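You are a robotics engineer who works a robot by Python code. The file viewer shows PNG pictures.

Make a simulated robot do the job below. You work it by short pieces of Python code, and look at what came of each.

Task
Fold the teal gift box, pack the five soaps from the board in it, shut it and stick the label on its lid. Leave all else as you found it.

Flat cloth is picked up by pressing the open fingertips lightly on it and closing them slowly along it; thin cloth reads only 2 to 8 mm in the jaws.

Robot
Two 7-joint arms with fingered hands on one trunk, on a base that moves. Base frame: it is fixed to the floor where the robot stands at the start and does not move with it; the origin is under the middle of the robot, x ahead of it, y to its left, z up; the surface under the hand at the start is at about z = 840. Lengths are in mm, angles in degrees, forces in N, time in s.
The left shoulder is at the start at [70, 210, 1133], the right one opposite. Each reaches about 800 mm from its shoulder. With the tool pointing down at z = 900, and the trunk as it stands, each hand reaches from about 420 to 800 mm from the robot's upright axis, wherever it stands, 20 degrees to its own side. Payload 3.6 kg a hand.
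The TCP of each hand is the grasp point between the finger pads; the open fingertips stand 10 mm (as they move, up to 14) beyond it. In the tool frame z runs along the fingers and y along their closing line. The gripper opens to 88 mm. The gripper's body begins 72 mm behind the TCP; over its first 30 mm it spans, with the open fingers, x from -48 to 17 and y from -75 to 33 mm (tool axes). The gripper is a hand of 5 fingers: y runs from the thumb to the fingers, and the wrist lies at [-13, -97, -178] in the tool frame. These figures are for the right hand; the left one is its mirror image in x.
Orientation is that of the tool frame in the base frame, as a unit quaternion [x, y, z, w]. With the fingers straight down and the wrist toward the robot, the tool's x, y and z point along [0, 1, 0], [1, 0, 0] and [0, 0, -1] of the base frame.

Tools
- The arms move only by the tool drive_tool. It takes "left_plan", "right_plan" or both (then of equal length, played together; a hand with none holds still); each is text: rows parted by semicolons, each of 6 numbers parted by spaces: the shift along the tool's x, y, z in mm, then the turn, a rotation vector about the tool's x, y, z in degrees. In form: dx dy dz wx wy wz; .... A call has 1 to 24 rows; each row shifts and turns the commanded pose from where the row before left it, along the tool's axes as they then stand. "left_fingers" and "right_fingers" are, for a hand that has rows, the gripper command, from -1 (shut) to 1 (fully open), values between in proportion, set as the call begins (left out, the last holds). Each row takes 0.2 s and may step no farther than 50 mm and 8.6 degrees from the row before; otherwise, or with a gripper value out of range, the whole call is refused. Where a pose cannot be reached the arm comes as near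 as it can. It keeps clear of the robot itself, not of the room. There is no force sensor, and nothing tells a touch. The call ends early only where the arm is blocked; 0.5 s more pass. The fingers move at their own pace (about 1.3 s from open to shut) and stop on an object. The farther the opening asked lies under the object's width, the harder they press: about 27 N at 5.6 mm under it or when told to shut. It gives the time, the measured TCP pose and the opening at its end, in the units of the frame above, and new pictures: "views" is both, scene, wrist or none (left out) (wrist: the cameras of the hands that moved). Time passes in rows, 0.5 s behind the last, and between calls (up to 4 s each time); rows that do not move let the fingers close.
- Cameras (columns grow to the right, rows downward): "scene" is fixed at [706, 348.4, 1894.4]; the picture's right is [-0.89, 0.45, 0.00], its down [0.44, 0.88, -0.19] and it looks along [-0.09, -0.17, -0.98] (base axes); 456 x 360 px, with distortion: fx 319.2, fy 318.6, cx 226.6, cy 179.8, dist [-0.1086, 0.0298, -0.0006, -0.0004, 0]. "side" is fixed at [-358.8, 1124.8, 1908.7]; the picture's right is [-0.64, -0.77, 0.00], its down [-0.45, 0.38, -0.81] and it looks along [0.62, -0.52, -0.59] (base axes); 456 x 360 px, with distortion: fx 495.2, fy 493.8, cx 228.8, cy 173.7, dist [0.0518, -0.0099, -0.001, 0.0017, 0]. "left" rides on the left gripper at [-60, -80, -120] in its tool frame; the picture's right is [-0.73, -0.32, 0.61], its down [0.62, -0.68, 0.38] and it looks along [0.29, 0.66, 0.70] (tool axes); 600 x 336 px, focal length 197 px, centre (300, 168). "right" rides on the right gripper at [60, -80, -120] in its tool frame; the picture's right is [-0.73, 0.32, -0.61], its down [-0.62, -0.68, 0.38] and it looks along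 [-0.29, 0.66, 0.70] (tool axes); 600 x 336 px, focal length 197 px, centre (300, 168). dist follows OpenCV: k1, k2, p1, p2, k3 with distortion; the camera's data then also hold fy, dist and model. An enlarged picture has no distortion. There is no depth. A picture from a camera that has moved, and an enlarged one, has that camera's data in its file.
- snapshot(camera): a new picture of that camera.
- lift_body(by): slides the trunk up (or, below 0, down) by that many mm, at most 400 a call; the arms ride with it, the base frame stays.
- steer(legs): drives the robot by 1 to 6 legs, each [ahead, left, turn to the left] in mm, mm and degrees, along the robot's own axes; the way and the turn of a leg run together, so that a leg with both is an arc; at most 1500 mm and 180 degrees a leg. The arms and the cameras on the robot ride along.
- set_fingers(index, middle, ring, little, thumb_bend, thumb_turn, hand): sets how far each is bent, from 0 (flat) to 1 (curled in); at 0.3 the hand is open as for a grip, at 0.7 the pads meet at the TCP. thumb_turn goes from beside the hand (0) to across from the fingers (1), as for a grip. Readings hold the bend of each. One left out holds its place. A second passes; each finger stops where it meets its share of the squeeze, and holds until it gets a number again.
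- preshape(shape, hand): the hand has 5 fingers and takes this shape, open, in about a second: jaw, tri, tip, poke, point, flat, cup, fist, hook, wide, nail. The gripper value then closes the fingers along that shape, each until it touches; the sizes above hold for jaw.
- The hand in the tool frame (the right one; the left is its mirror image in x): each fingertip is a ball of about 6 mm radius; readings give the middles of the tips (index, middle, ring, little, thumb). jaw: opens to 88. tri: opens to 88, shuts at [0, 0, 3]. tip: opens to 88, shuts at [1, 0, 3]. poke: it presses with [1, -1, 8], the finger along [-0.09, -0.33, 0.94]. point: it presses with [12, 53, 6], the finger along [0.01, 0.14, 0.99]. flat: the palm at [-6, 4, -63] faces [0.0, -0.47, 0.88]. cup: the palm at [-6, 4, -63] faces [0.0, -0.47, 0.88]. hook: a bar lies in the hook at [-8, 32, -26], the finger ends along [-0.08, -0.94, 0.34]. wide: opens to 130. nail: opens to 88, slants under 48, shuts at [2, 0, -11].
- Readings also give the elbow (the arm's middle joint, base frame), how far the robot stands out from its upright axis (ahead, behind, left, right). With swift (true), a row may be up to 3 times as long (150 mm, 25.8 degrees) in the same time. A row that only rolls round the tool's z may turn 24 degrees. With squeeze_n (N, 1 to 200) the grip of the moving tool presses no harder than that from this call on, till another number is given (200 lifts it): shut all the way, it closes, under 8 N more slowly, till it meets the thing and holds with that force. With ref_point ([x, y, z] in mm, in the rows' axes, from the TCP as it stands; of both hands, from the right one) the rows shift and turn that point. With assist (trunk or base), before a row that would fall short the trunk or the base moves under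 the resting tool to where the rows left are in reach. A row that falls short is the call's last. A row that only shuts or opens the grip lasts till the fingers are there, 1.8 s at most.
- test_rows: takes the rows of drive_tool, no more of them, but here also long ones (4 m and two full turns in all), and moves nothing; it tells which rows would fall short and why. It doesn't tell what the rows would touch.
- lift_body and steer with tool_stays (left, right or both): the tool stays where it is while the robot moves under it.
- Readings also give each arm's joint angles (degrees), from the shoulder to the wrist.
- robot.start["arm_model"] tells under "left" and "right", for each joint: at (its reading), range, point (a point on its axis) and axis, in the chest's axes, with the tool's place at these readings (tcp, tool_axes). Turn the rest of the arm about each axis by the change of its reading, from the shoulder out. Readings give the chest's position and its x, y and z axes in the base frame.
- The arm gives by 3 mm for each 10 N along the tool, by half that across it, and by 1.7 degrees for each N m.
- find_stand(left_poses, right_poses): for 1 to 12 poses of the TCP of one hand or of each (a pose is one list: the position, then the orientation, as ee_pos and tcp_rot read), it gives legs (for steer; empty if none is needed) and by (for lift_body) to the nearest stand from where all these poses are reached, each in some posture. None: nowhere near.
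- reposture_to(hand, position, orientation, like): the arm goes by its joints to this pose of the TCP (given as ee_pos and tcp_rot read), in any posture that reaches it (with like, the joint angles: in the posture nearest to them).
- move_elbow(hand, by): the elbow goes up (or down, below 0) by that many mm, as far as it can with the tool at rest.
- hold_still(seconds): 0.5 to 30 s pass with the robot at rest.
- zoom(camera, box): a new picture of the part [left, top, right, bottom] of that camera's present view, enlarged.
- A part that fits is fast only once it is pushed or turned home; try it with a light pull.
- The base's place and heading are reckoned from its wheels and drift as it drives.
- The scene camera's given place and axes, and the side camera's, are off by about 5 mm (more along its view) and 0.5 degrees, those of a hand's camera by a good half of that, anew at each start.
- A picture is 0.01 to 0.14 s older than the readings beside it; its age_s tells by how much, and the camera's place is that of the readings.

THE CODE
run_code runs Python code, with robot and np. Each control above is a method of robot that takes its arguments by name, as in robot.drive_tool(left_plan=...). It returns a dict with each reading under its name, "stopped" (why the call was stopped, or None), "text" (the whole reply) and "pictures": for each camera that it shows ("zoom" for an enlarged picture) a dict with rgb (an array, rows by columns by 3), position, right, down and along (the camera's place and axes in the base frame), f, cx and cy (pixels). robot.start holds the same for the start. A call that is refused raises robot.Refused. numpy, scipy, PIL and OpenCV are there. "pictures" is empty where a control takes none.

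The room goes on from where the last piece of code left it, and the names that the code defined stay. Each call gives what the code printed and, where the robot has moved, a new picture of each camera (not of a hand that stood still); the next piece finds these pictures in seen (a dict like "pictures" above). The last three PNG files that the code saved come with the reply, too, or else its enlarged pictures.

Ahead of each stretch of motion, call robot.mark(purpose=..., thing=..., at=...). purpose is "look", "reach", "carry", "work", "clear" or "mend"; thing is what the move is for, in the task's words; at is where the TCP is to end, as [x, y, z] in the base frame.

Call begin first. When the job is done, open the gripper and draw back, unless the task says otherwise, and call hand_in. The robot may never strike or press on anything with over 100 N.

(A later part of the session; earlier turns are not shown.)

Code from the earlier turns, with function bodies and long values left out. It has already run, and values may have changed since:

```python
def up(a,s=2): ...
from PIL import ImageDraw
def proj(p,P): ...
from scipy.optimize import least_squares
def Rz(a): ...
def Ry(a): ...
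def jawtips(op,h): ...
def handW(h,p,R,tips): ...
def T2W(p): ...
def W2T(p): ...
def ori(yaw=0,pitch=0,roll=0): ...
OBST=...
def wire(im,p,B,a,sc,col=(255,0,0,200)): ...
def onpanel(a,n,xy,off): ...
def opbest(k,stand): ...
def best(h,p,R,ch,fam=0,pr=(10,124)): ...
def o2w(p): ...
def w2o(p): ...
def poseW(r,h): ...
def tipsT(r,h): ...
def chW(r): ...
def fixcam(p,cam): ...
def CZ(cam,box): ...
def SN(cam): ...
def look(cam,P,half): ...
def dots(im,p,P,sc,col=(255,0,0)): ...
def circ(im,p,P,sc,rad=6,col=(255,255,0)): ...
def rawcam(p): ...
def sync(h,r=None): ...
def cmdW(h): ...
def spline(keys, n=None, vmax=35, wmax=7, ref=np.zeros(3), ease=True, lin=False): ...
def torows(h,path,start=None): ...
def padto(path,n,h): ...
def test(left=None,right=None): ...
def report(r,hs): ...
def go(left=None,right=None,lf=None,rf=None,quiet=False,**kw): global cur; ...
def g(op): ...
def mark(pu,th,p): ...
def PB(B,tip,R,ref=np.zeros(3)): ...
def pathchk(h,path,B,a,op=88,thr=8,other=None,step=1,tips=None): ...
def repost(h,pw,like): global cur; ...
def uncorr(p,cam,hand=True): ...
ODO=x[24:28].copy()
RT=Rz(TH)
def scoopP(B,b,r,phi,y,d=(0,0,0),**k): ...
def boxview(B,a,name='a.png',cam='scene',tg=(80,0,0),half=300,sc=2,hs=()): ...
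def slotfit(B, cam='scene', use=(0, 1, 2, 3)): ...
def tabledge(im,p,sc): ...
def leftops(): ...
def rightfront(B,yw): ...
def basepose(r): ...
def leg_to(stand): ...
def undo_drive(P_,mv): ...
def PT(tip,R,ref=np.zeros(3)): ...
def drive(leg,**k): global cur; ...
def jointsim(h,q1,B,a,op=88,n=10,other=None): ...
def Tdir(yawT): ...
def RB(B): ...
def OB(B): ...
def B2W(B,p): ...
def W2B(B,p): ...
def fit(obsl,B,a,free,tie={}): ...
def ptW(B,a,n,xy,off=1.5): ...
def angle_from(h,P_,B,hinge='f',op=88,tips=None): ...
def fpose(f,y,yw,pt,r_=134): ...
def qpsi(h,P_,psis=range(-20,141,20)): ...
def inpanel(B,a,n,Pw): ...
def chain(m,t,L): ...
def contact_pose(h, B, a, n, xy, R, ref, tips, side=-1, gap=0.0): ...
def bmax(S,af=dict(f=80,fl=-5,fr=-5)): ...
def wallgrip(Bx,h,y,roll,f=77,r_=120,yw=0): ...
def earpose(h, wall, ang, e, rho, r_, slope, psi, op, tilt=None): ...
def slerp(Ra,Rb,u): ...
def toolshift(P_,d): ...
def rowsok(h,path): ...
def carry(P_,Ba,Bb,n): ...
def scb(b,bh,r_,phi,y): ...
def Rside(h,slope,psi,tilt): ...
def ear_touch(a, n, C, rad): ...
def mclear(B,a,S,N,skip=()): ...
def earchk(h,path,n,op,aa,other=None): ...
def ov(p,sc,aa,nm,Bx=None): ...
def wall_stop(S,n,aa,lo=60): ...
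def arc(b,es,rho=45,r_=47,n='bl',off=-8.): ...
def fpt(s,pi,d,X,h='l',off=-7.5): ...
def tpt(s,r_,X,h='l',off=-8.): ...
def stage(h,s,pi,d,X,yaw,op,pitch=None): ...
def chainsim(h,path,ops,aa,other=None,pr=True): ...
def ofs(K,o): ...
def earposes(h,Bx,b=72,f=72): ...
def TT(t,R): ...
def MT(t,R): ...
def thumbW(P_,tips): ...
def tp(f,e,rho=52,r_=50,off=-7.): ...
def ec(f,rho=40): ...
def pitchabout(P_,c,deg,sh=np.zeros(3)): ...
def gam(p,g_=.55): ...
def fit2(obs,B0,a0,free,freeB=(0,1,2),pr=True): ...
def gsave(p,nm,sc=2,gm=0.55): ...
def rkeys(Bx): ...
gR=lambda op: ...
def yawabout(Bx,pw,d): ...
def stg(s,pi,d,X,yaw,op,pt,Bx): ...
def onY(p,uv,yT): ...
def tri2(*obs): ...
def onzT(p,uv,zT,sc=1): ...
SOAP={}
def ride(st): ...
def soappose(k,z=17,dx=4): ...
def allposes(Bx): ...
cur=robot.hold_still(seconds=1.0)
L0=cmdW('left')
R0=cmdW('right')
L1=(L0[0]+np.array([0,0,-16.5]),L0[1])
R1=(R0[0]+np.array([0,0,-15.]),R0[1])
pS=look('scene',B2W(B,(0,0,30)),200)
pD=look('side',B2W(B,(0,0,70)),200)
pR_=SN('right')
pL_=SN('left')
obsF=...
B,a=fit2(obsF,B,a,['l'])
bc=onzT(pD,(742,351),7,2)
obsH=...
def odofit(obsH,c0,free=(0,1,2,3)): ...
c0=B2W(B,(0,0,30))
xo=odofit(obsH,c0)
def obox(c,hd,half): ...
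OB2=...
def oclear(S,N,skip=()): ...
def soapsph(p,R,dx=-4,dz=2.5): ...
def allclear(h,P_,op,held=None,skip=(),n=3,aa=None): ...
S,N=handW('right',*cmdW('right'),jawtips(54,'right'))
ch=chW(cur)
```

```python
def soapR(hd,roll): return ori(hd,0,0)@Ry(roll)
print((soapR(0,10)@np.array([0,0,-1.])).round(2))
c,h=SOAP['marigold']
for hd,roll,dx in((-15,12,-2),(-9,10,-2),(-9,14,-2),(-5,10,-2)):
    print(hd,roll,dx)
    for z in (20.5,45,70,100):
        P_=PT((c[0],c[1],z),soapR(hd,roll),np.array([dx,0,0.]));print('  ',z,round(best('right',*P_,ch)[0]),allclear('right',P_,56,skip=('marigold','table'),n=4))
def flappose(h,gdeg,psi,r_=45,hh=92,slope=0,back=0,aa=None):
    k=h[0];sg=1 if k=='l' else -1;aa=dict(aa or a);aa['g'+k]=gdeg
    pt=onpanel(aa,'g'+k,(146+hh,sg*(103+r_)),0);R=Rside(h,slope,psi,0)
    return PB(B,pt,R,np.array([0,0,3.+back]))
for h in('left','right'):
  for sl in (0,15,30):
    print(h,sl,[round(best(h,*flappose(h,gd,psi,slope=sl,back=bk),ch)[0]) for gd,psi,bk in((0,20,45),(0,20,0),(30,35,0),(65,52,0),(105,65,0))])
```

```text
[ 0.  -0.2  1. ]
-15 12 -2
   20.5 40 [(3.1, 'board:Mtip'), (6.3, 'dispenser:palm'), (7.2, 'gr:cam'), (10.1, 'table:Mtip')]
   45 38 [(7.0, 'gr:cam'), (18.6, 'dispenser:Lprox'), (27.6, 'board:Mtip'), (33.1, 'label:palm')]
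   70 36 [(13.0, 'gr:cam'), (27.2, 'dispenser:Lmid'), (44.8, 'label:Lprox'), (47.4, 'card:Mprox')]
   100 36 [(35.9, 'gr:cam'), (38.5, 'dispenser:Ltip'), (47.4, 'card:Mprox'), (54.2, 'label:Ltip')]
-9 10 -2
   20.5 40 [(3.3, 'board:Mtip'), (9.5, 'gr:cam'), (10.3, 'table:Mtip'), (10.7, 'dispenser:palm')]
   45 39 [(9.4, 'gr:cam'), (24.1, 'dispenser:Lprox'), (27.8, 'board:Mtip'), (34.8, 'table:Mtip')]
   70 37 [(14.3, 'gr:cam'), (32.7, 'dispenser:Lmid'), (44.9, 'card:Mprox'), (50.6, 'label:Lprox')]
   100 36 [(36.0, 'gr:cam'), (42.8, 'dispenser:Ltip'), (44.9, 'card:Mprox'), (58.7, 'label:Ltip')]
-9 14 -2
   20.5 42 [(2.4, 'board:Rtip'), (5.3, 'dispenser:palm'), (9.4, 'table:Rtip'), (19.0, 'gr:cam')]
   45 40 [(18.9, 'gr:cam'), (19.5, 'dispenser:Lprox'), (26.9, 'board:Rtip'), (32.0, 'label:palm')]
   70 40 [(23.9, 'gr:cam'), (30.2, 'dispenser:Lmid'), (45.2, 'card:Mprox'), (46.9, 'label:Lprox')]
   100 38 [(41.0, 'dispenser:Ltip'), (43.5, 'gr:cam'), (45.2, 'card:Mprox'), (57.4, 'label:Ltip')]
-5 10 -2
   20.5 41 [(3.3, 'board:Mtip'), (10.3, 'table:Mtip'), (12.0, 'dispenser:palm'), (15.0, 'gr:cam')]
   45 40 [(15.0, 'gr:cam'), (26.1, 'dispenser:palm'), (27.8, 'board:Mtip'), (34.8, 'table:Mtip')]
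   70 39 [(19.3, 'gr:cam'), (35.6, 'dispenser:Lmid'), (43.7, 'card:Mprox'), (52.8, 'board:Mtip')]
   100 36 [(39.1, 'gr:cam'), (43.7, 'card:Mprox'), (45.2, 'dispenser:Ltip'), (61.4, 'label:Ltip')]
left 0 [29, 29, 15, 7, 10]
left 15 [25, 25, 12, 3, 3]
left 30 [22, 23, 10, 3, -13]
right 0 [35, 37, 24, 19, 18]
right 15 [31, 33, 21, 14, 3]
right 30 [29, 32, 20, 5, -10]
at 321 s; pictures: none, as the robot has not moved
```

```python
L0=cmdW('left');R0=cmdW('right');OFFL=np.zeros(3);OFFR=np.zeros(3)
lb=W2B(B,L0[0]);rb=W2B(B,R0[0]);print(lb.round(1),rb.round(1));print(W2B(B,tipsT(cur,'left')).round(1),W2B(B,tipsT(cur,'right')).round(1))
Lp=flappose('left',0,20,back=48)
l1=(B2W(B,(lb[0]-2,112,30)),L0[1]);l2=PB(B,(0,118,88),slerp(RB(B).T@L0[1],RB(B).T@Lp[1],0.06));l3=PB(B,(25,188,140),slerp(RB(B).T@L0[1],RB(B).T@Lp[1],0.55))
pathL=[L0]+spline([L0,l1,l2,l3,Lp],vmax=32,wmax=7.9)
hv=soappose('violet',62)
r1=(B2W(B,(rb[0],-112,32)),R0[1]);r2=PB(B,(-22,-122,92),ori(80,3,0));r3=PT((80,-620,104),ori(45,0,0))
pathR=[R0]+spline([R0,r1,r2,r3,hv],vmax=36,wmax=7.9)
print(len(pathL),len(pathR))
for i,P_ in enumerate(pathL):print('L',i,W2B(B,P_[0]).round(),round(best('left',*P_,ch)[0]),allclear('left',P_,50,n=2))
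for i,P_ in enumerate(pathR):print('R',i,W2B(B,P_[0]).round(),round(best('right',*P_,ch)[0]),allclear('right',P_,54,n=2))
n=max(len(pathL),len(pathR));print(test(left=padto(pathL,n,'left'),right=padto(pathR,n,'right'))['text'][:22])
```

```text
[-7.5 98.6  9.9] [ -19.7 -125.5   16.8]
[[-13.  101.8   9.6]
 [  2.4 101.5   9.6]
 [ 14.9 100.   13. ]
 [ 28.5  93.3  22.2]
 [ -9.2 117.2   8.3]] [[ -25.9 -102.    15.8]
 [ -11.8 -101.5   17.1]
 [   2.  -101.2   19.2]
 [  12.9  -98.6   30.5]
 [ -19.5 -119.5   16.8]]
22 12
L 0 [-8. 99. 10.] 38 [(-1.4, 'table:Ttip'), (-0.6, 'il:palm')]
L 1 [-10. 111.  27.] 36 [(9.1, 'il:palm'), (9.1, 'pl:palm')]
L 2 [ -7. 115.  51.] 34 [(12.3, 'il:Ltip'), (13.3, 'pl:Ltip')]
L 3 [ -2. 116.  78.] 33 [(13.2, 'il:Rtip'), (13.2, 'pl:Rtip')]
L 4 [  1. 120.  92.] 31 [(17.7, 'gl:palm'), (18.9, 'il:Rtip')]
L 5 [  4. 126. 101.] 30 [(12.7, 'gl:palm'), (15.9, 'l:Lprox')]
L 6 [  7. 134. 109.] 29 [(8.0, 'gl:palm'), (18.2, 'l:Lmid')]
L 7 [ 10. 144. 116.] 27 [(3.9, 'gl:Lprox'), (22.4, 'l:Rprox')]
L 8 [ 13. 155. 122.] 27 [(-0.9, 'gl:Lprox'), (32.0, 'l:Rmid')]
L 9 [ 16. 166. 127.] 26 [(0.5, 'gl:Lmid'), (42.2, 'l:Mmid')]
L 10 [ 18. 175. 131.] 27 [(3.6, 'gl:Rmid'), (51.9, 'l:Mmid')]
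L 11 [ 21. 183. 135.] 28 [(9.0, 'gl:Rmid'), (61.7, 'l:Mmid')]
L 12 [ 24. 187. 139.] 29 [(12.0, 'gl:Mmid'), (67.0, 'l:Itip')]
L 13 [ 28. 190. 143.] 31 [(14.5, 'gl:Mmid'), (69.5, 'l:Itip')]
L 14 [ 31. 191. 147.] 32 [(16.9, 'gl:Mtip'), (72.5, 'l:Itip')]
L 15 [ 35. 193. 151.] 36 [(17.9, 'gl:Itip'), (75.7, 'l:Itip')]
L 16 [ 39. 194. 154.] 39 [(19.0, 'gl:Itip'), (79.1, 'l:Itip')]
L 17 [ 43. 195. 157.] 38 [(21.4, 'gl:Itip'), (82.6, 'l:Itip')]
L 18 [ 48. 196. 160.] 36 [(24.5, 'gl:Itip'), (86.0, 'l:Itip')]
L 19 [ 52. 196. 162.] 33 [(27.8, 'gl:Itip'), (89.1, 'l:Itip')]
L 20 [ 56. 196. 164.] 31 [(30.9, 'gl:Itip'), (88.2, 'l:Ttip')]
L 21 [ 59. 196. 165.] 29 [(33.8, 'gl:Itip'), (84.3, 'l:Ttip')]
R 0 [ -20. -126.   17.] 34 [(-3.9, 'ir:Lprox'), (-3.9, 'pr:Lprox')]
R 1 [ -20. -112.   36.] 34 [(16.2, 'ir:Iprox'), (16.2, 'pr:Iprox')]
R 2 [ -21. -116.   70.] 36 [(16.3, 'ir:Rtip'), (16.3, 'pr:Rtip')]
R 3 [ -22. -123.   93.] 38 [(16.0, 'ir:Mtip'), (16.0, 'pr:Mtip')]
R 4 [ -21. -139.   97.] 38 [(14.8, 'pr:Mtip'), (14.9, 'ir:Mtip')]
R 5 [ -19. -164.  101.] 36 [(24.7, 'pr:Itip'), (24.7, 'sr:Itip')]
R 6 [ -17. -193.  103.] 34 [(37.0, 'gr:Lprox'), (49.1, 'pr:Itip')]
R 7 [ -14. -218.  104.] 33 [(45.8, 'gr:Rprox'), (72.8, 'violet:Ttip')]
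R 8 [ -12. -239.  100.] 31 [(59.5, 'gr:Mprox'), (65.8, 'violet:Ttip')]
R 9 [ -11. -257.   90.] 30 [(54.9, 'violet:Ttip'), (55.1, 'label:Ltip')]
R 10 [  -9. -273.   76.] 30 [(39.3, 'label:Lmid'), (42.0, 'violet:Ttip')]
R 11 [  -8. -287.   62.] 30 [(29.7, 'violet:Mtip'), (31.0, 'label:Lmid')]
every row is in reach
left fingertips at the last pose, as now bent (base frame): [[602.0, 412.0, 1012.0], [603.0, 413.0, 998.0], [604.0, 417.0, 984.0], [608.0, 428.0, 971.0], [589.0, 405.0, 1008.0]]
right fingertips at the last pose, as now bent (base frame): [[594.0, -58.0, 899.0], [600.0, -71.0, 900.0], [606.0, -84.0, 903.0], [613.0, -93.0, 914.0], [581.0, -72.0, 901.0]]
every row is in reach
at 321 s; pictures: scene, side
```

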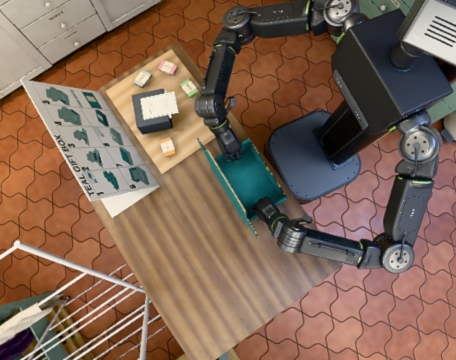

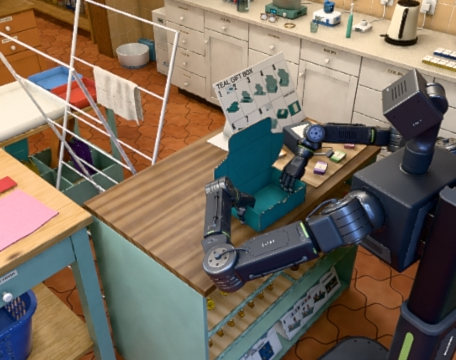

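```python
l0=(L0[0]+RB(B)@np.array([0,2,2.5]),L0[1]);r0=(R0[0]+RB(B)@np.array([0,3,2.]),R0[1])
l2=PB(B,(-14,120,88),slerp(RB(B).T@L0[1],RB(B).T@Lp[1],0.04));l3=PB(B,(2,190,132),slerp(RB(B).T@L0[1],RB(B).T@Lp[1],0.45))
l1=(B2W(B,(lb[0]-2,112,30)),L0[1])
pathL=[l0]+spline([l0,l1,l2,l3,Lp],vmax=34,wmax=8.1)
pathR=[r0]+spline([r0,r1,r2,r3,hv],vmax=30,wmax=7)
print(len(pathL),len(pathR),min(allclear('left',P_,50,n=1)[0] for P_ in pathL[2:]),min(allclear('right',P_,54,n=1)[0] for P_ in pathR[2:]))
n=max(len(pathL),len(pathR));tt=test(left=padto(pathL,n,'left'),right=padto(pathR,n,'right'));assert 'every row' in tt['text']
assert min(allclear('left',P_,50,n=1)[0] for P_ in pathL[2:])[0]>7
mark('reach','violet soap',hv[0])
r=go(left=pathL,right=pathR,lf=g(50),rf=gR(54),squeeze_n=200)
def drawsoap(im,p,sc,k,z=26):
    c,h=SOAP[k];Q=[T2W(np.r_[c+Rz(h)[:2,:2]@np.array(v),z]) for v in((-19.5,-30.5),(19.5,-30.5),(19.5,30.5),(-19.5,30.5),(-19.5,-30.5))]
    if min((q-p['position'])@p['along'] for q in Q)>10:ImageDraw.Draw(im).line([tuple(u) for u in proj(p,Q)*sc],fill=(255,0,0))
pR_=SN('right');im=up(pR_['rgb'],2);[drawsoap(im,pR_,2,k) for k in SOAP];circ(im,pR_,tipsT(cur,'right'),2);im.save('c.png')
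pD=look('side',T2W((90,-690,50)),110);im=up(pD['rgb'],2);[drawsoap(im,pD,2,k) for k in SOAP];circ(im,pD,tipsT(cur,'right'),2);im.save('b.png')
pS=look('scene',B2W(B,(0,-60,30)),280);im=wire(up(pS['rgb'],2),pS,B,a,2);circ(im,pS,np.vstack([tipsT(cur,'left'),tipsT(cur,'right')]),2);im.save('a.png')
```

```text
23 12 (11.4, 'il:Ltip') (14.7, 'pr:Mtip')
every row is in reach
left fingertips at the last pose, as now bent (base frame): [[602.0, 412.0, 1012.0], [603.0, 413.0, 998.0], [604.0, 417.0, 984.0], [608.0, 428.0, 971.0], [589.0, 405.0, 1008.0]]
right fingertips at the last pose, as now bent (base frame): [[594.0, -59.0, 899.0], [600.0, -71.0, 900.0], [606.0, -84.0, 902.0], [614.0, -93.0, 914.0], [582.0, -72.0, 901.0]]
left T [ 181.1 -209.5  165.7] err(T) [ 2.2 -0.5  0.2] rot [0.2 0.  0.1] open 50.7 bend [0.47, 0.47, 0.47, 0.47, 0.47, 1.0] q [ -7.  67.  -3. 115. 148.  -2.   7.]
right T [  78.4 -687.5   61.3] err(T) [-3.7 -1.  -0.7] rot [ 0.3 -0.2  0. ] open 55.7 bend [0.45, 0.46, 0.46, 0.46, 0.44, 0.99] q [ 66.  64. -71. 115.  65. -57.  24.]
at 327 s; pictures: scene, right, left, side, c.png, b.png, a.png
```

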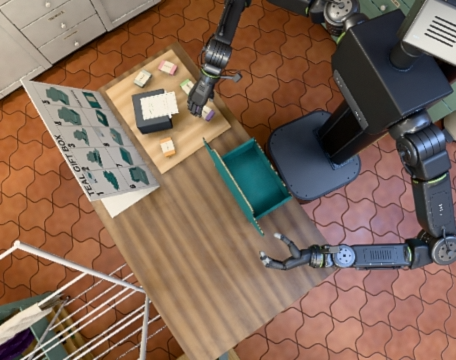

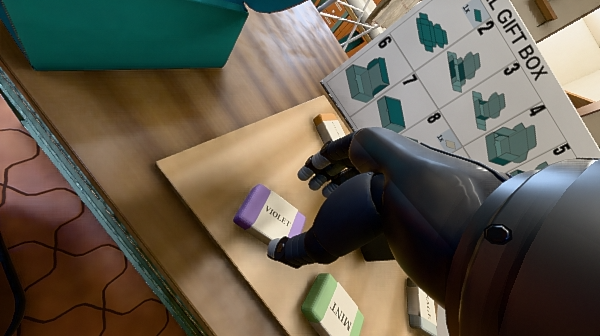

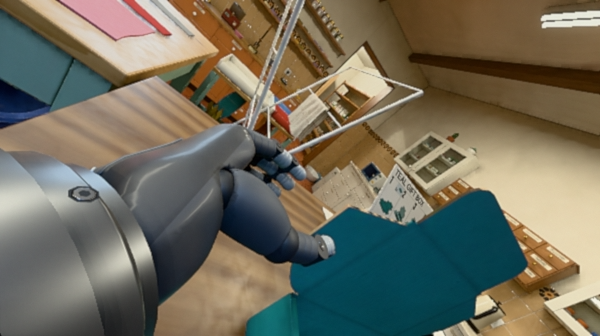

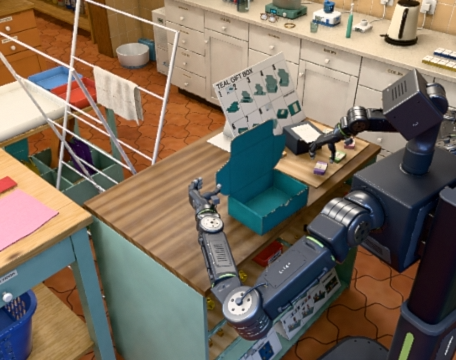

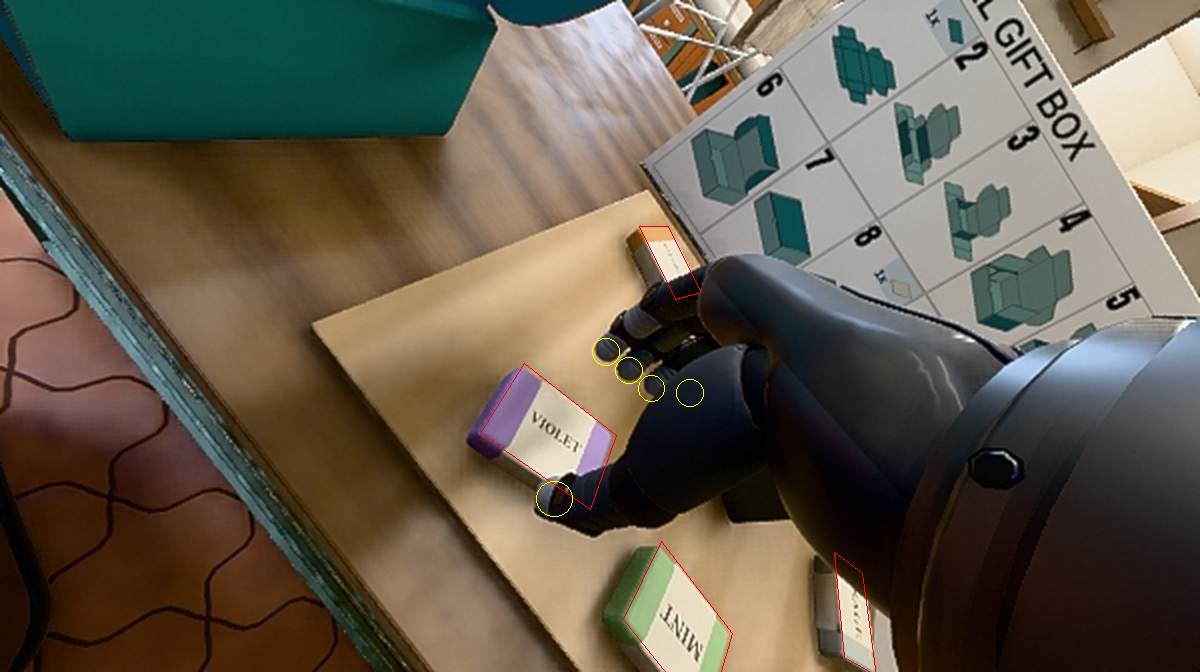

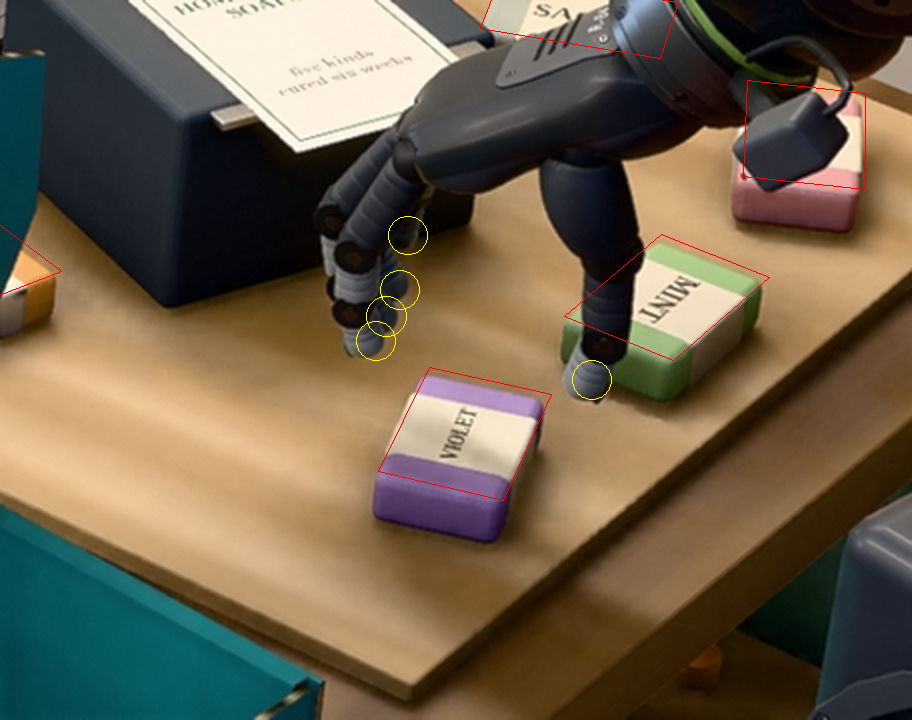

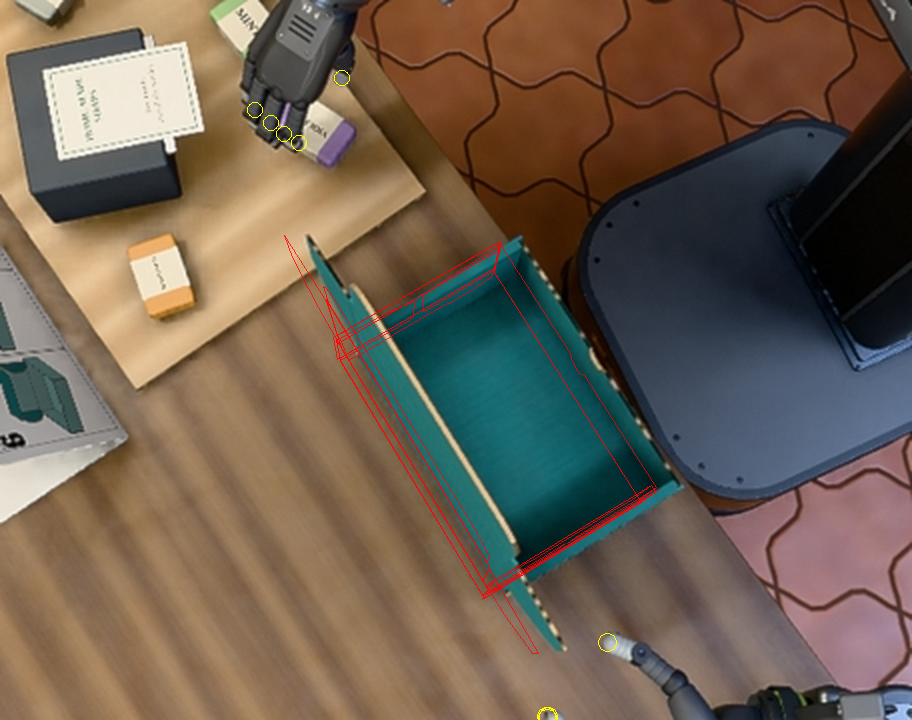

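```python
pS=look('scene',B2W(B,(-15,0,30)),200);gsave(pS,'a.png',gm=0.7)
pD=look('side',B2W(B,(-15,0,70)),200);up(pD['rgb'],2).save('b.png')
pz=look('side',B2W(B,(10,-100,20)),60);gsave(pz,'c.png')
```

```text
at 327 s; pictures: a.png, b.png, c.png
```

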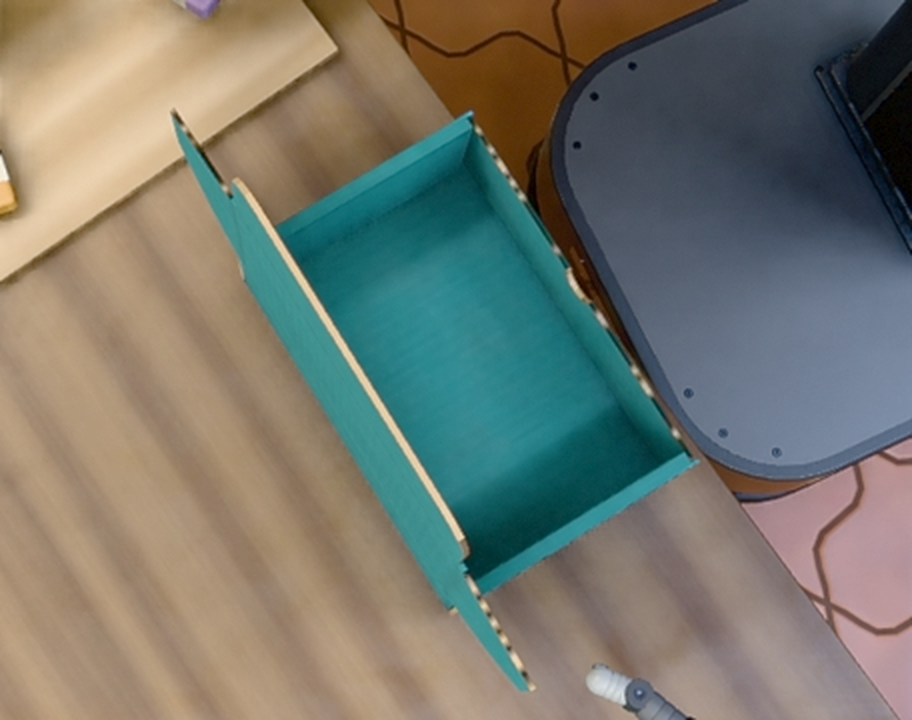

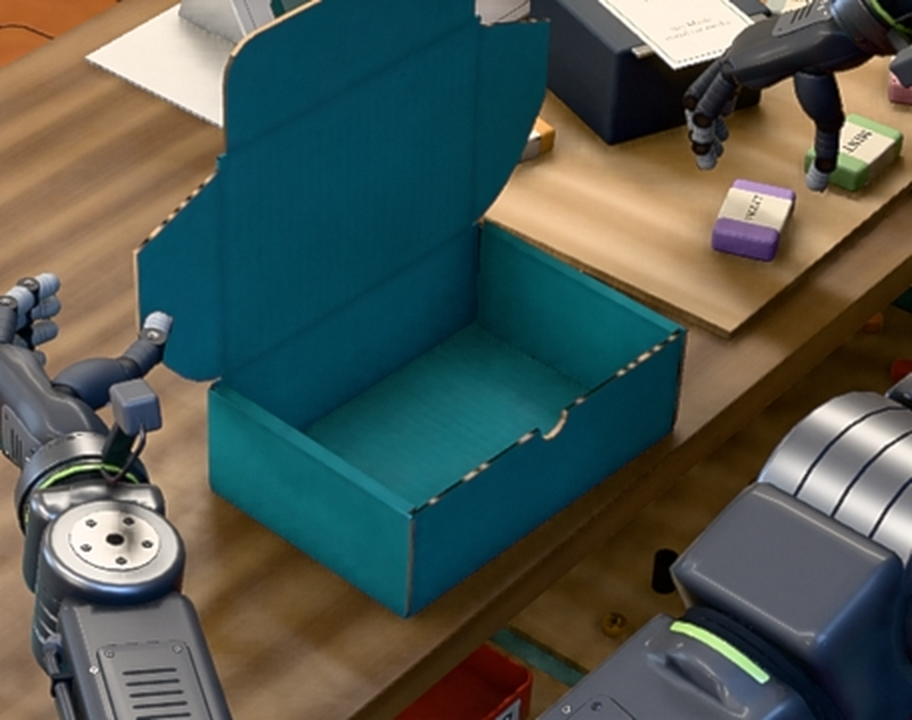

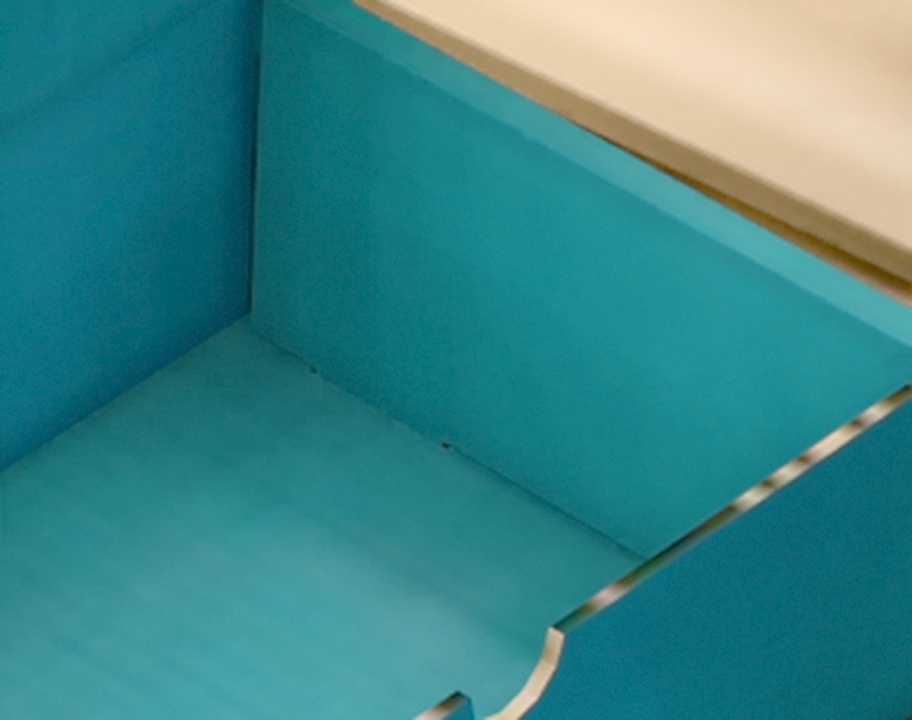

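```python
obsF=[(pS,2,'sl',(-75.5,185.5,-1.5),(699,462)),(pS,2,'sr',(-75.5,-185.5,-1.5),(471,111)),(pS,2,'gr',(262,-164.5),(174,111)),(pS,2,'gl',(262,164.5),(532,689)),
 (pD,2,'sl',(-75.5,113.5,-1.5),(406,617)),(pD,2,'sl',(-75.5,185.5,-1.5),(408,514)),(pD,2,'sr',(-75.5,-185.5,-1.5),(688,331)),(pD,2,'sr',(-75.5,-113.5,-1.5),(677,428)),(pD,2,'gl',(262,164.5),(136,251)),(pD,2,'gr',(262,-164.5),(550,21)),(pD,2,'sl',(75.5,113.5,-1.5),(210,490))]
B,a=fit2(obsF,np.array([91,-391,-3.]),a,['l'])
OFFR=RT@np.array([3.,1.,0.7])
def place(y,z,dx,X=6,R=None): return PB(B,(X,y,z),ori(0,0,0) if R is None else R,np.array([dx,0,0.]))
def carrypath(gp,y,dx,R=None,zt=104,via=()):
    Rw=gp[1];Rp=place(y,0,dx,R=R)[1]
    k1=(gp[0]+[0,0,38],Rw)
    k2=(B2W(B,(-8,-160,zt)),slerp(Rw,Rp,0.75))
    k3=(place(y,zt,dx,X=2,R=R)[0]+RB(B)@np.array([0,-min(30,max(0,y+60)),0]),Rp);k4=place(y,72,dx,R=R)
    return spline([gp,k1,*via,k2,k3,k4],vmax=42,wmax=7.5)
gp=soappose('violet',18.5)
pdn=spline([cmdW('right')]+ofs([gp],OFFR),n=3)
pc=carrypath(gp,64,-4)
for P_ in pc:print(W2B(B,P_[0]).round(),round(best('right',*P_,ch)[0]),allclear('right',P_,38,-4,skip=('violet',),n=2))
tt=test(right=pdn+ofs(pc,OFFR));assert 'every row' in tt['text']
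```

```text
B [  92.5 -393.7   -3.3] {'l': np.float64(-1.9)} res mm [0.9 1.1 1.1 0.5 1.8 2.6 1.3 0.2 0.8 1.5 1.2]
[   6. -293.   50.] 30 [(30.6, 'board:soap'), (32.2, 'label:Lprox')]
[   5. -287.   69.] 29 [(38.9, 'label:Lmid'), (49.6, 'board:soap')]
[   1. -258.   85.] 25 [(57.7, 'label:Lmid'), (65.9, 'board:soap')]
[  -5. -214.   98.] 21 [(52.3, 'gr:Iprox'), (72.8, 'pr:soap')]
[  -8. -168.  104.] 21 [(32.3, 'gr:Mprox'), (34.2, 'pr:soap')]
[  -7. -129.  104.] 23 [(17.0, 'pr:soap'), (17.1, 'ir:soap')]
[ -5. -87. 104.] 22 [(17.0, 'pr:soap'), (17.0, 'sr:soap')]
[ -3. -46. 104.] 19 [(26.3, 'l:Mprox'), (34.3, 'ir:soap')]
[ -1.  -8. 104.] 17 [(24.3, 'l:Mprox'), (45.3, 'b:Mmid')]
[  1.  24. 104.] 16 [(22.2, 'l:Mprox'), (43.8, 'b:Mmid')]
[ 3. 49. 98.] 15 [(19.7, 'l:Mprox'), (34.5, 'il:soap')]
[ 6. 68. 72.] 14 [(10.5, 'il:soap'), (10.9, 'pl:soap')]
every row is in reach
right fingertips at the last pose, as now bent (base frame): [[580.0, 296.0, 910.0], [581.0, 282.0, 910.0], [582.0, 268.0, 913.0], [585.0, 256.0, 924.0], [515.0, 285.0, 910.0]]
at 327 s; pictures: scene, side
```

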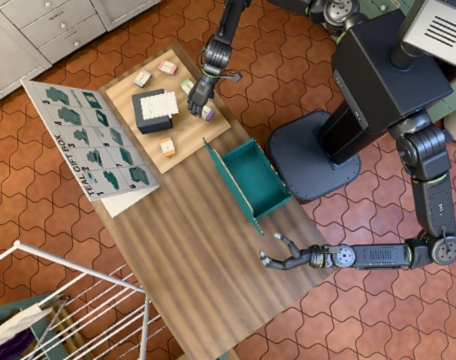

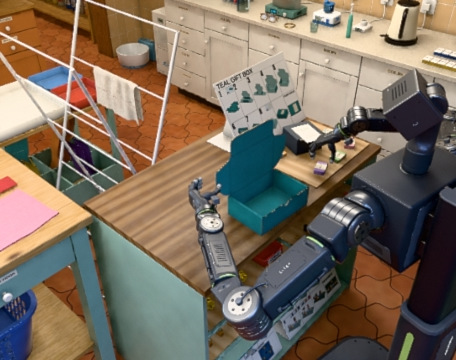

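```python
mark('reach','violet soap',gp[0]);go(right=pdn)
mark('carry','violet soap',place(64,15,-4)[0])
r=go(right=[cmdW('right')]+ofs(pc,OFFR),rf=-1,squeeze_n=16)
print(np.array(r['right_fingertips']))
def heldview(nm='c.png',dx=-4):
    p=SN('right');im=wire(up(p['rgb'],2),p,B,a,2);P_=poseW(cur,'right')
    Q=[P_[0]+P_[1]@np.array([dx+x,y,-6.5]) for x,y in((-30.5,-19.5),(30.5,-19.5),(30.5,19.5),(-30.5,19.5),(-30.5,-19.5))]
    ImageDraw.Draw(im).line([tuple(u) for u in proj(p,Q)*2],fill=(255,255,0));im.save(nm);return p
pR_=heldview()
pD=look('side',B2W(B,(0,30,60)),130);ov(pD,2,a,'b.png')
pz=look('right',B2W(B,(0,107,3)),50);gsave(pz,'a.png',gm=0.45)
```

```text
right T [  82.5 -686.    18.2] err(T) [-2.5 -0.5 -1. ] rot [ 0.3 -0.2  0. ] open 55.7 bend [0.45, 0.46, 0.46, 0.46, 0.44, 0.99] q [ 61.  62. -73. 112.  60. -52.  24.]
right T [ 105.5 -325.1   71.7] err(T) [ 0.1  0.1 -1. ] rot [-0.   0.2  0. ] open 30.3 bend [0.56, 0.56, 0.57, 0.63, 0.55, 1.0] q [  98.   -4. -104.   92.   59.  -77.   98.]
[[  5.   21.    2.9]
 [ -8.6  21.8   3. ]
 [-22.2  20.9  -0.5]
 [-36.2  16.4 -11.1]
 [  0.9 -26.5   3.2]]
at 333 s; pictures: scene, right, side, c.png, b.png, a.png
```

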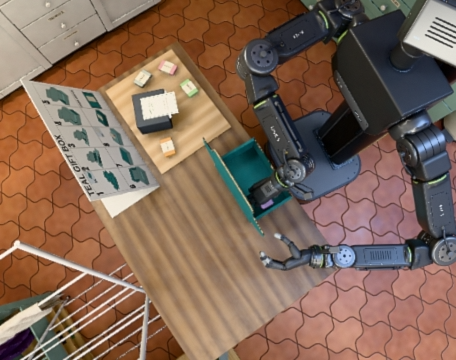

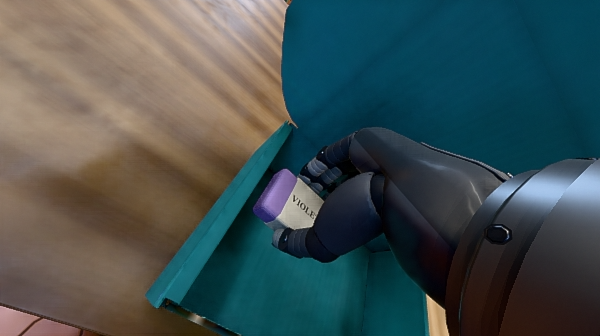

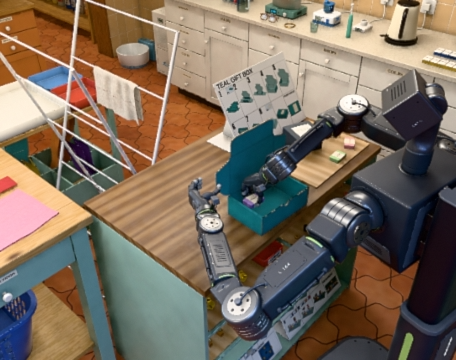

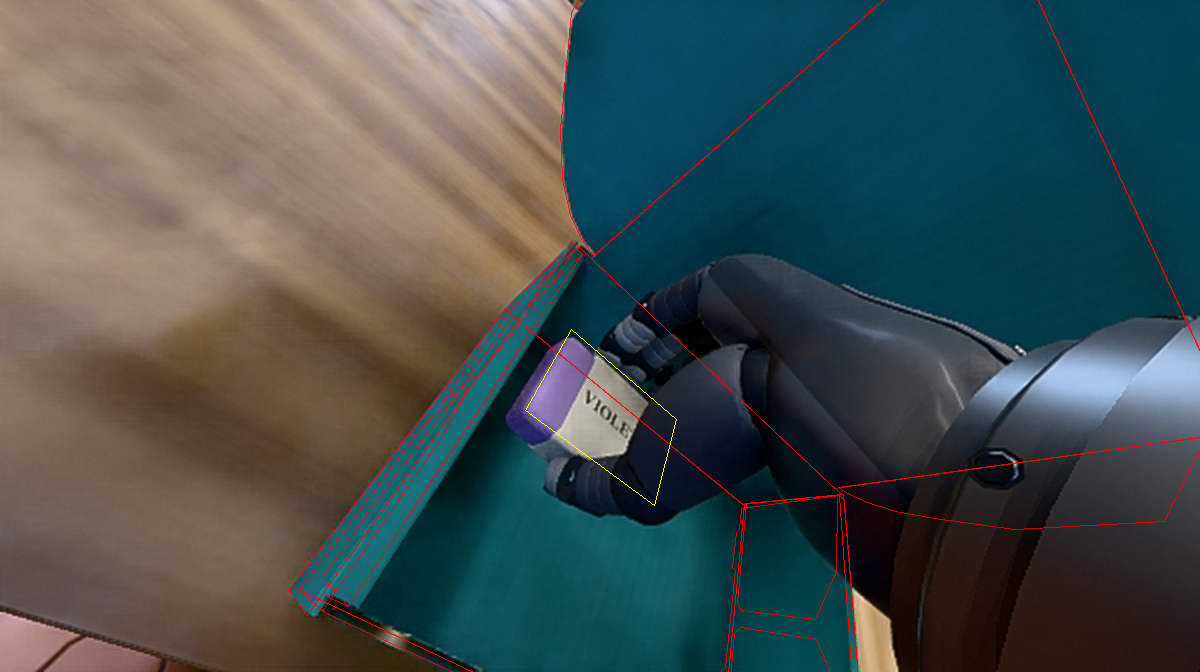

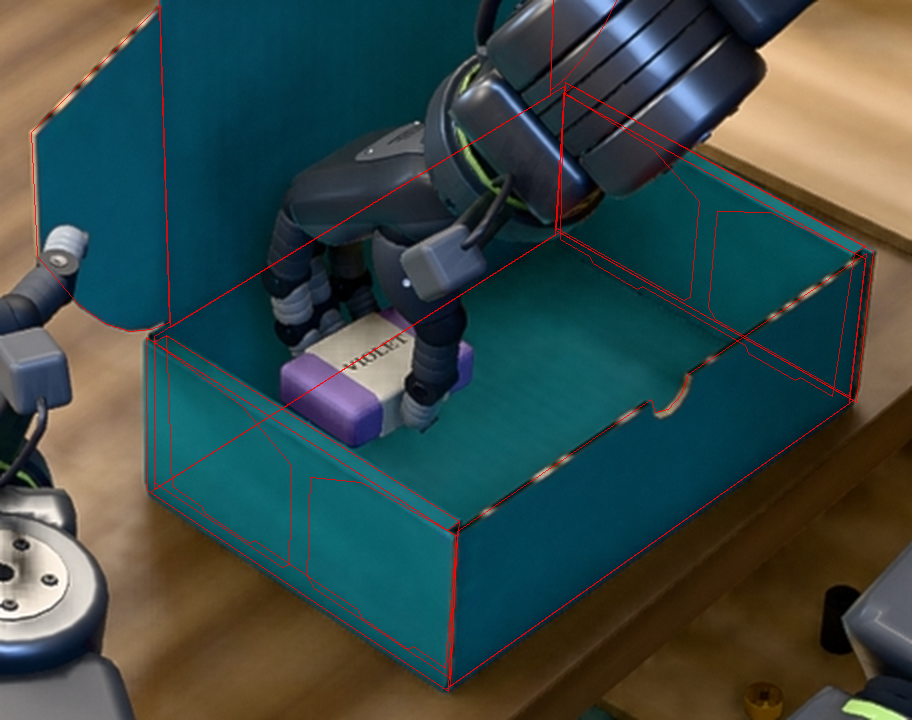

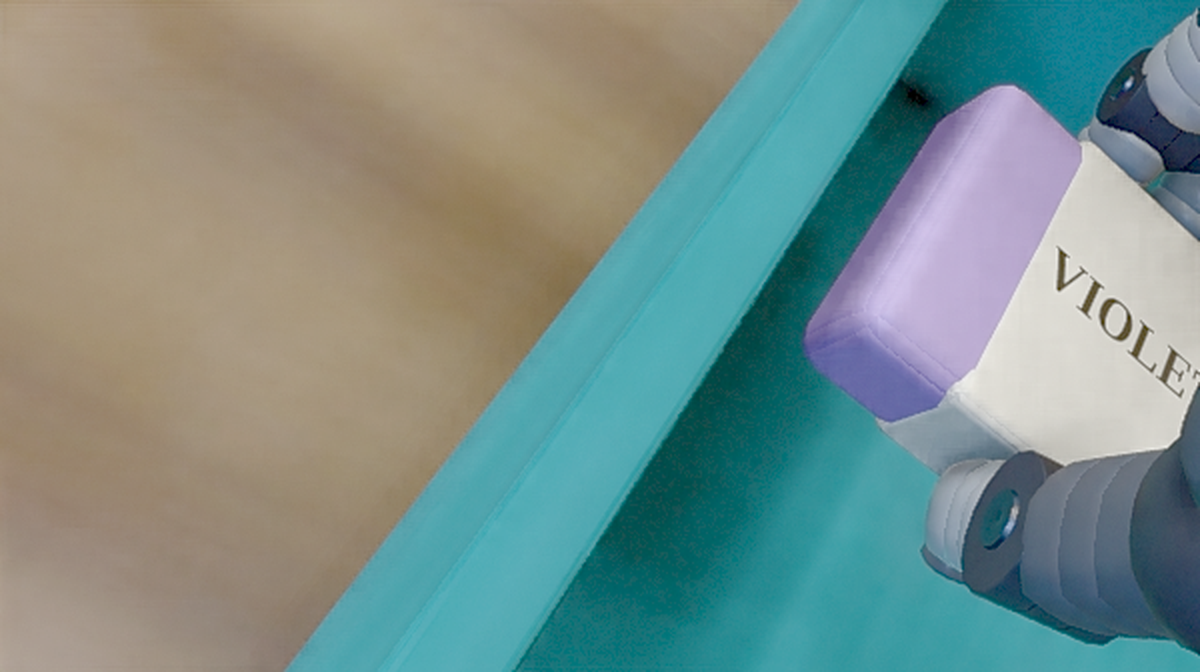

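```python
OFFB=RT@np.array([0,0,1.])
def retpath(P0,gp,zt=100,via=(),hov=(0,0,42)):
    b0=W2B(B,P0[0]);k1=(P0[0]+[0,0,min(62,zt-12-b0[2])],P0[1])
    k2=(B2W(B,(-4,min(b0[1]-40,-60),zt)),P0[1]) if b0[1]>-30 else None
    k3=(B2W(B,(-10,-165,zt)),slerp(P0[1],gp[1],0.3))
    k4=(gp[0]+RT@np.array(hov,float),gp[1])
    return spline([k for k in (P0,k1,k2,k3,*via,k4,gp) if k is not None],vmax=42,wmax=7.5)
pl1=place(64,14.3,-4,X=9)
pdn=spline([cmdW('right')]+ofs([pl1],OFFB),n=3)
gp=soappose('mint',18.5)
pr_=retpath(pl1,gp,hov=(-6,0,42))
OB2['violet']=obox(np.r_[W2T(B2W(B,(6,64,0)))[:2],12.5],B[2],(19.5,31,9.5))
for P_ in pr_:print(W2T(P_[0]).round(),round(best('right',*P_,ch)[0]),allclear('right',P_,52,n=2))
def blend(path,o0,o1): return [(p+o0+(o1-o0)*(i+1)/len(path),R) for i,(p,R) in enumerate(path)]
pr2=blend(pr_,OFFB,OFFR)
tt=test(right=pdn+pr2);assert 'every row' in tt['text']
assert min(allclear('right',P_,52,n=1,skip=('violet','mint'))[0] for P_ in pr_[:-1])[0]>6
mark('carry','violet soap',pl1[0]);go(right=pdn)
mark('reach','mint soap',gp[0]);r=go(right=[cmdW('right')]+pr2,rf=gR(52))
pR_=SN('right');im=up(pR_['rgb'],2);[drawsoap(im,pR_,2,k,25) for k in SOAP if k!='violet'];im.save('c.png')
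pS=look('scene',B2W(B,(0,0,30)),160);ov(pS,2,a,'a.png')
```

```text
[ 105. -326.   48.] 14 [(8.5, 'b:Mprox'), (8.5, 'l:Mprox')]
[ 105. -326.   74.] 14 [(9.4, 'l:Mprox'), (16.6, 'b:Mmid')]
[ 104. -336.   84.] 16 [(10.8, 'l:Mprox'), (22.0, 'b:Mmid')]
[  98. -368.   93.] 16 [(14.6, 'l:Mprox'), (29.9, 'b:Mmid')]
[  91. -412.   98.] 17 [(19.4, 'l:Mprox'), (37.0, 'b:Mmid')]
[  85. -455.  100.] 19 [(23.4, 'l:Mprox'), (27.5, 'ir:Rtip')]
[  80. -492.  100.] 21 [(16.0, 'ir:Mtip'), (16.0, 'pr:Mtip')]
[  76. -530.  100.] 21 [(22.6, 'pr:Itip'), (22.6, 'sr:Itip')]
[  72. -569.  100.] 20 [(35.5, 'gr:Mprox'), (53.6, 'pr:Itip')]
[  69. -613.   98.] 19 [(60.1, 'gr:Iprox'), (82.4, 'board:Mtip')]
[  67. -662.   95.] 20 [(62.7, 'label:Rmid'), (79.0, 'board:Mtip')]
[  66. -709.   90.] 23 [(45.2, 'label:Rmid'), (65.2, 'bar:Rmid')]
[  66. -748.   83.] 26 [(28.8, 'label:Rmid'), (48.6, 'mint:Mtip')]
[  68. -776.   75.] 30 [(19.9, 'label:Mmid'), (35.8, 'bar:Rmid')]
[  71. -791.   65.] 33 [(17.7, 'label:Mprox'), (28.2, 'bar:Mprox')]
[  74. -793.   50.] 35 [(15.5, 'label:Mprox'), (16.4, 'mint:Mtip')]
[  78. -793.   18.] 37 [(2.5, 'board:Mtip'), (4.6, 'mint:Ttip')]
every row is in reach
right fingertips at the last pose, as now bent (base frame): [[611.0, -168.0, 857.0], [614.0, -182.0, 857.0], [617.0, -196.0, 860.0], [614.0, -209.0, 871.0], [566.0, -181.0, 857.0]]
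right T [ 104.1 -328.5   15.7] err(T) [-1.4 -2.1  0.4] rot [-0.   0.2  0. ] open 30.5 bend [0.56, 0.56, 0.57, 0.63, 0.55, 1.0] q [  85.   -4. -102.   90.   47.  -80.   96.]
right T [  80.9 -792.3   19.7] err(T) [-0.4 -0.6  0.5] rot [ 0.1  0.1 -0.2] open 52.1 bend [0.47, 0.47, 0.47, 0.47, 0.46, 0.99] q [ 101.   69. -121.  107.   63.  -37.   40.]
at 339 s; pictures: scene, right, side, c.png, a.png
```

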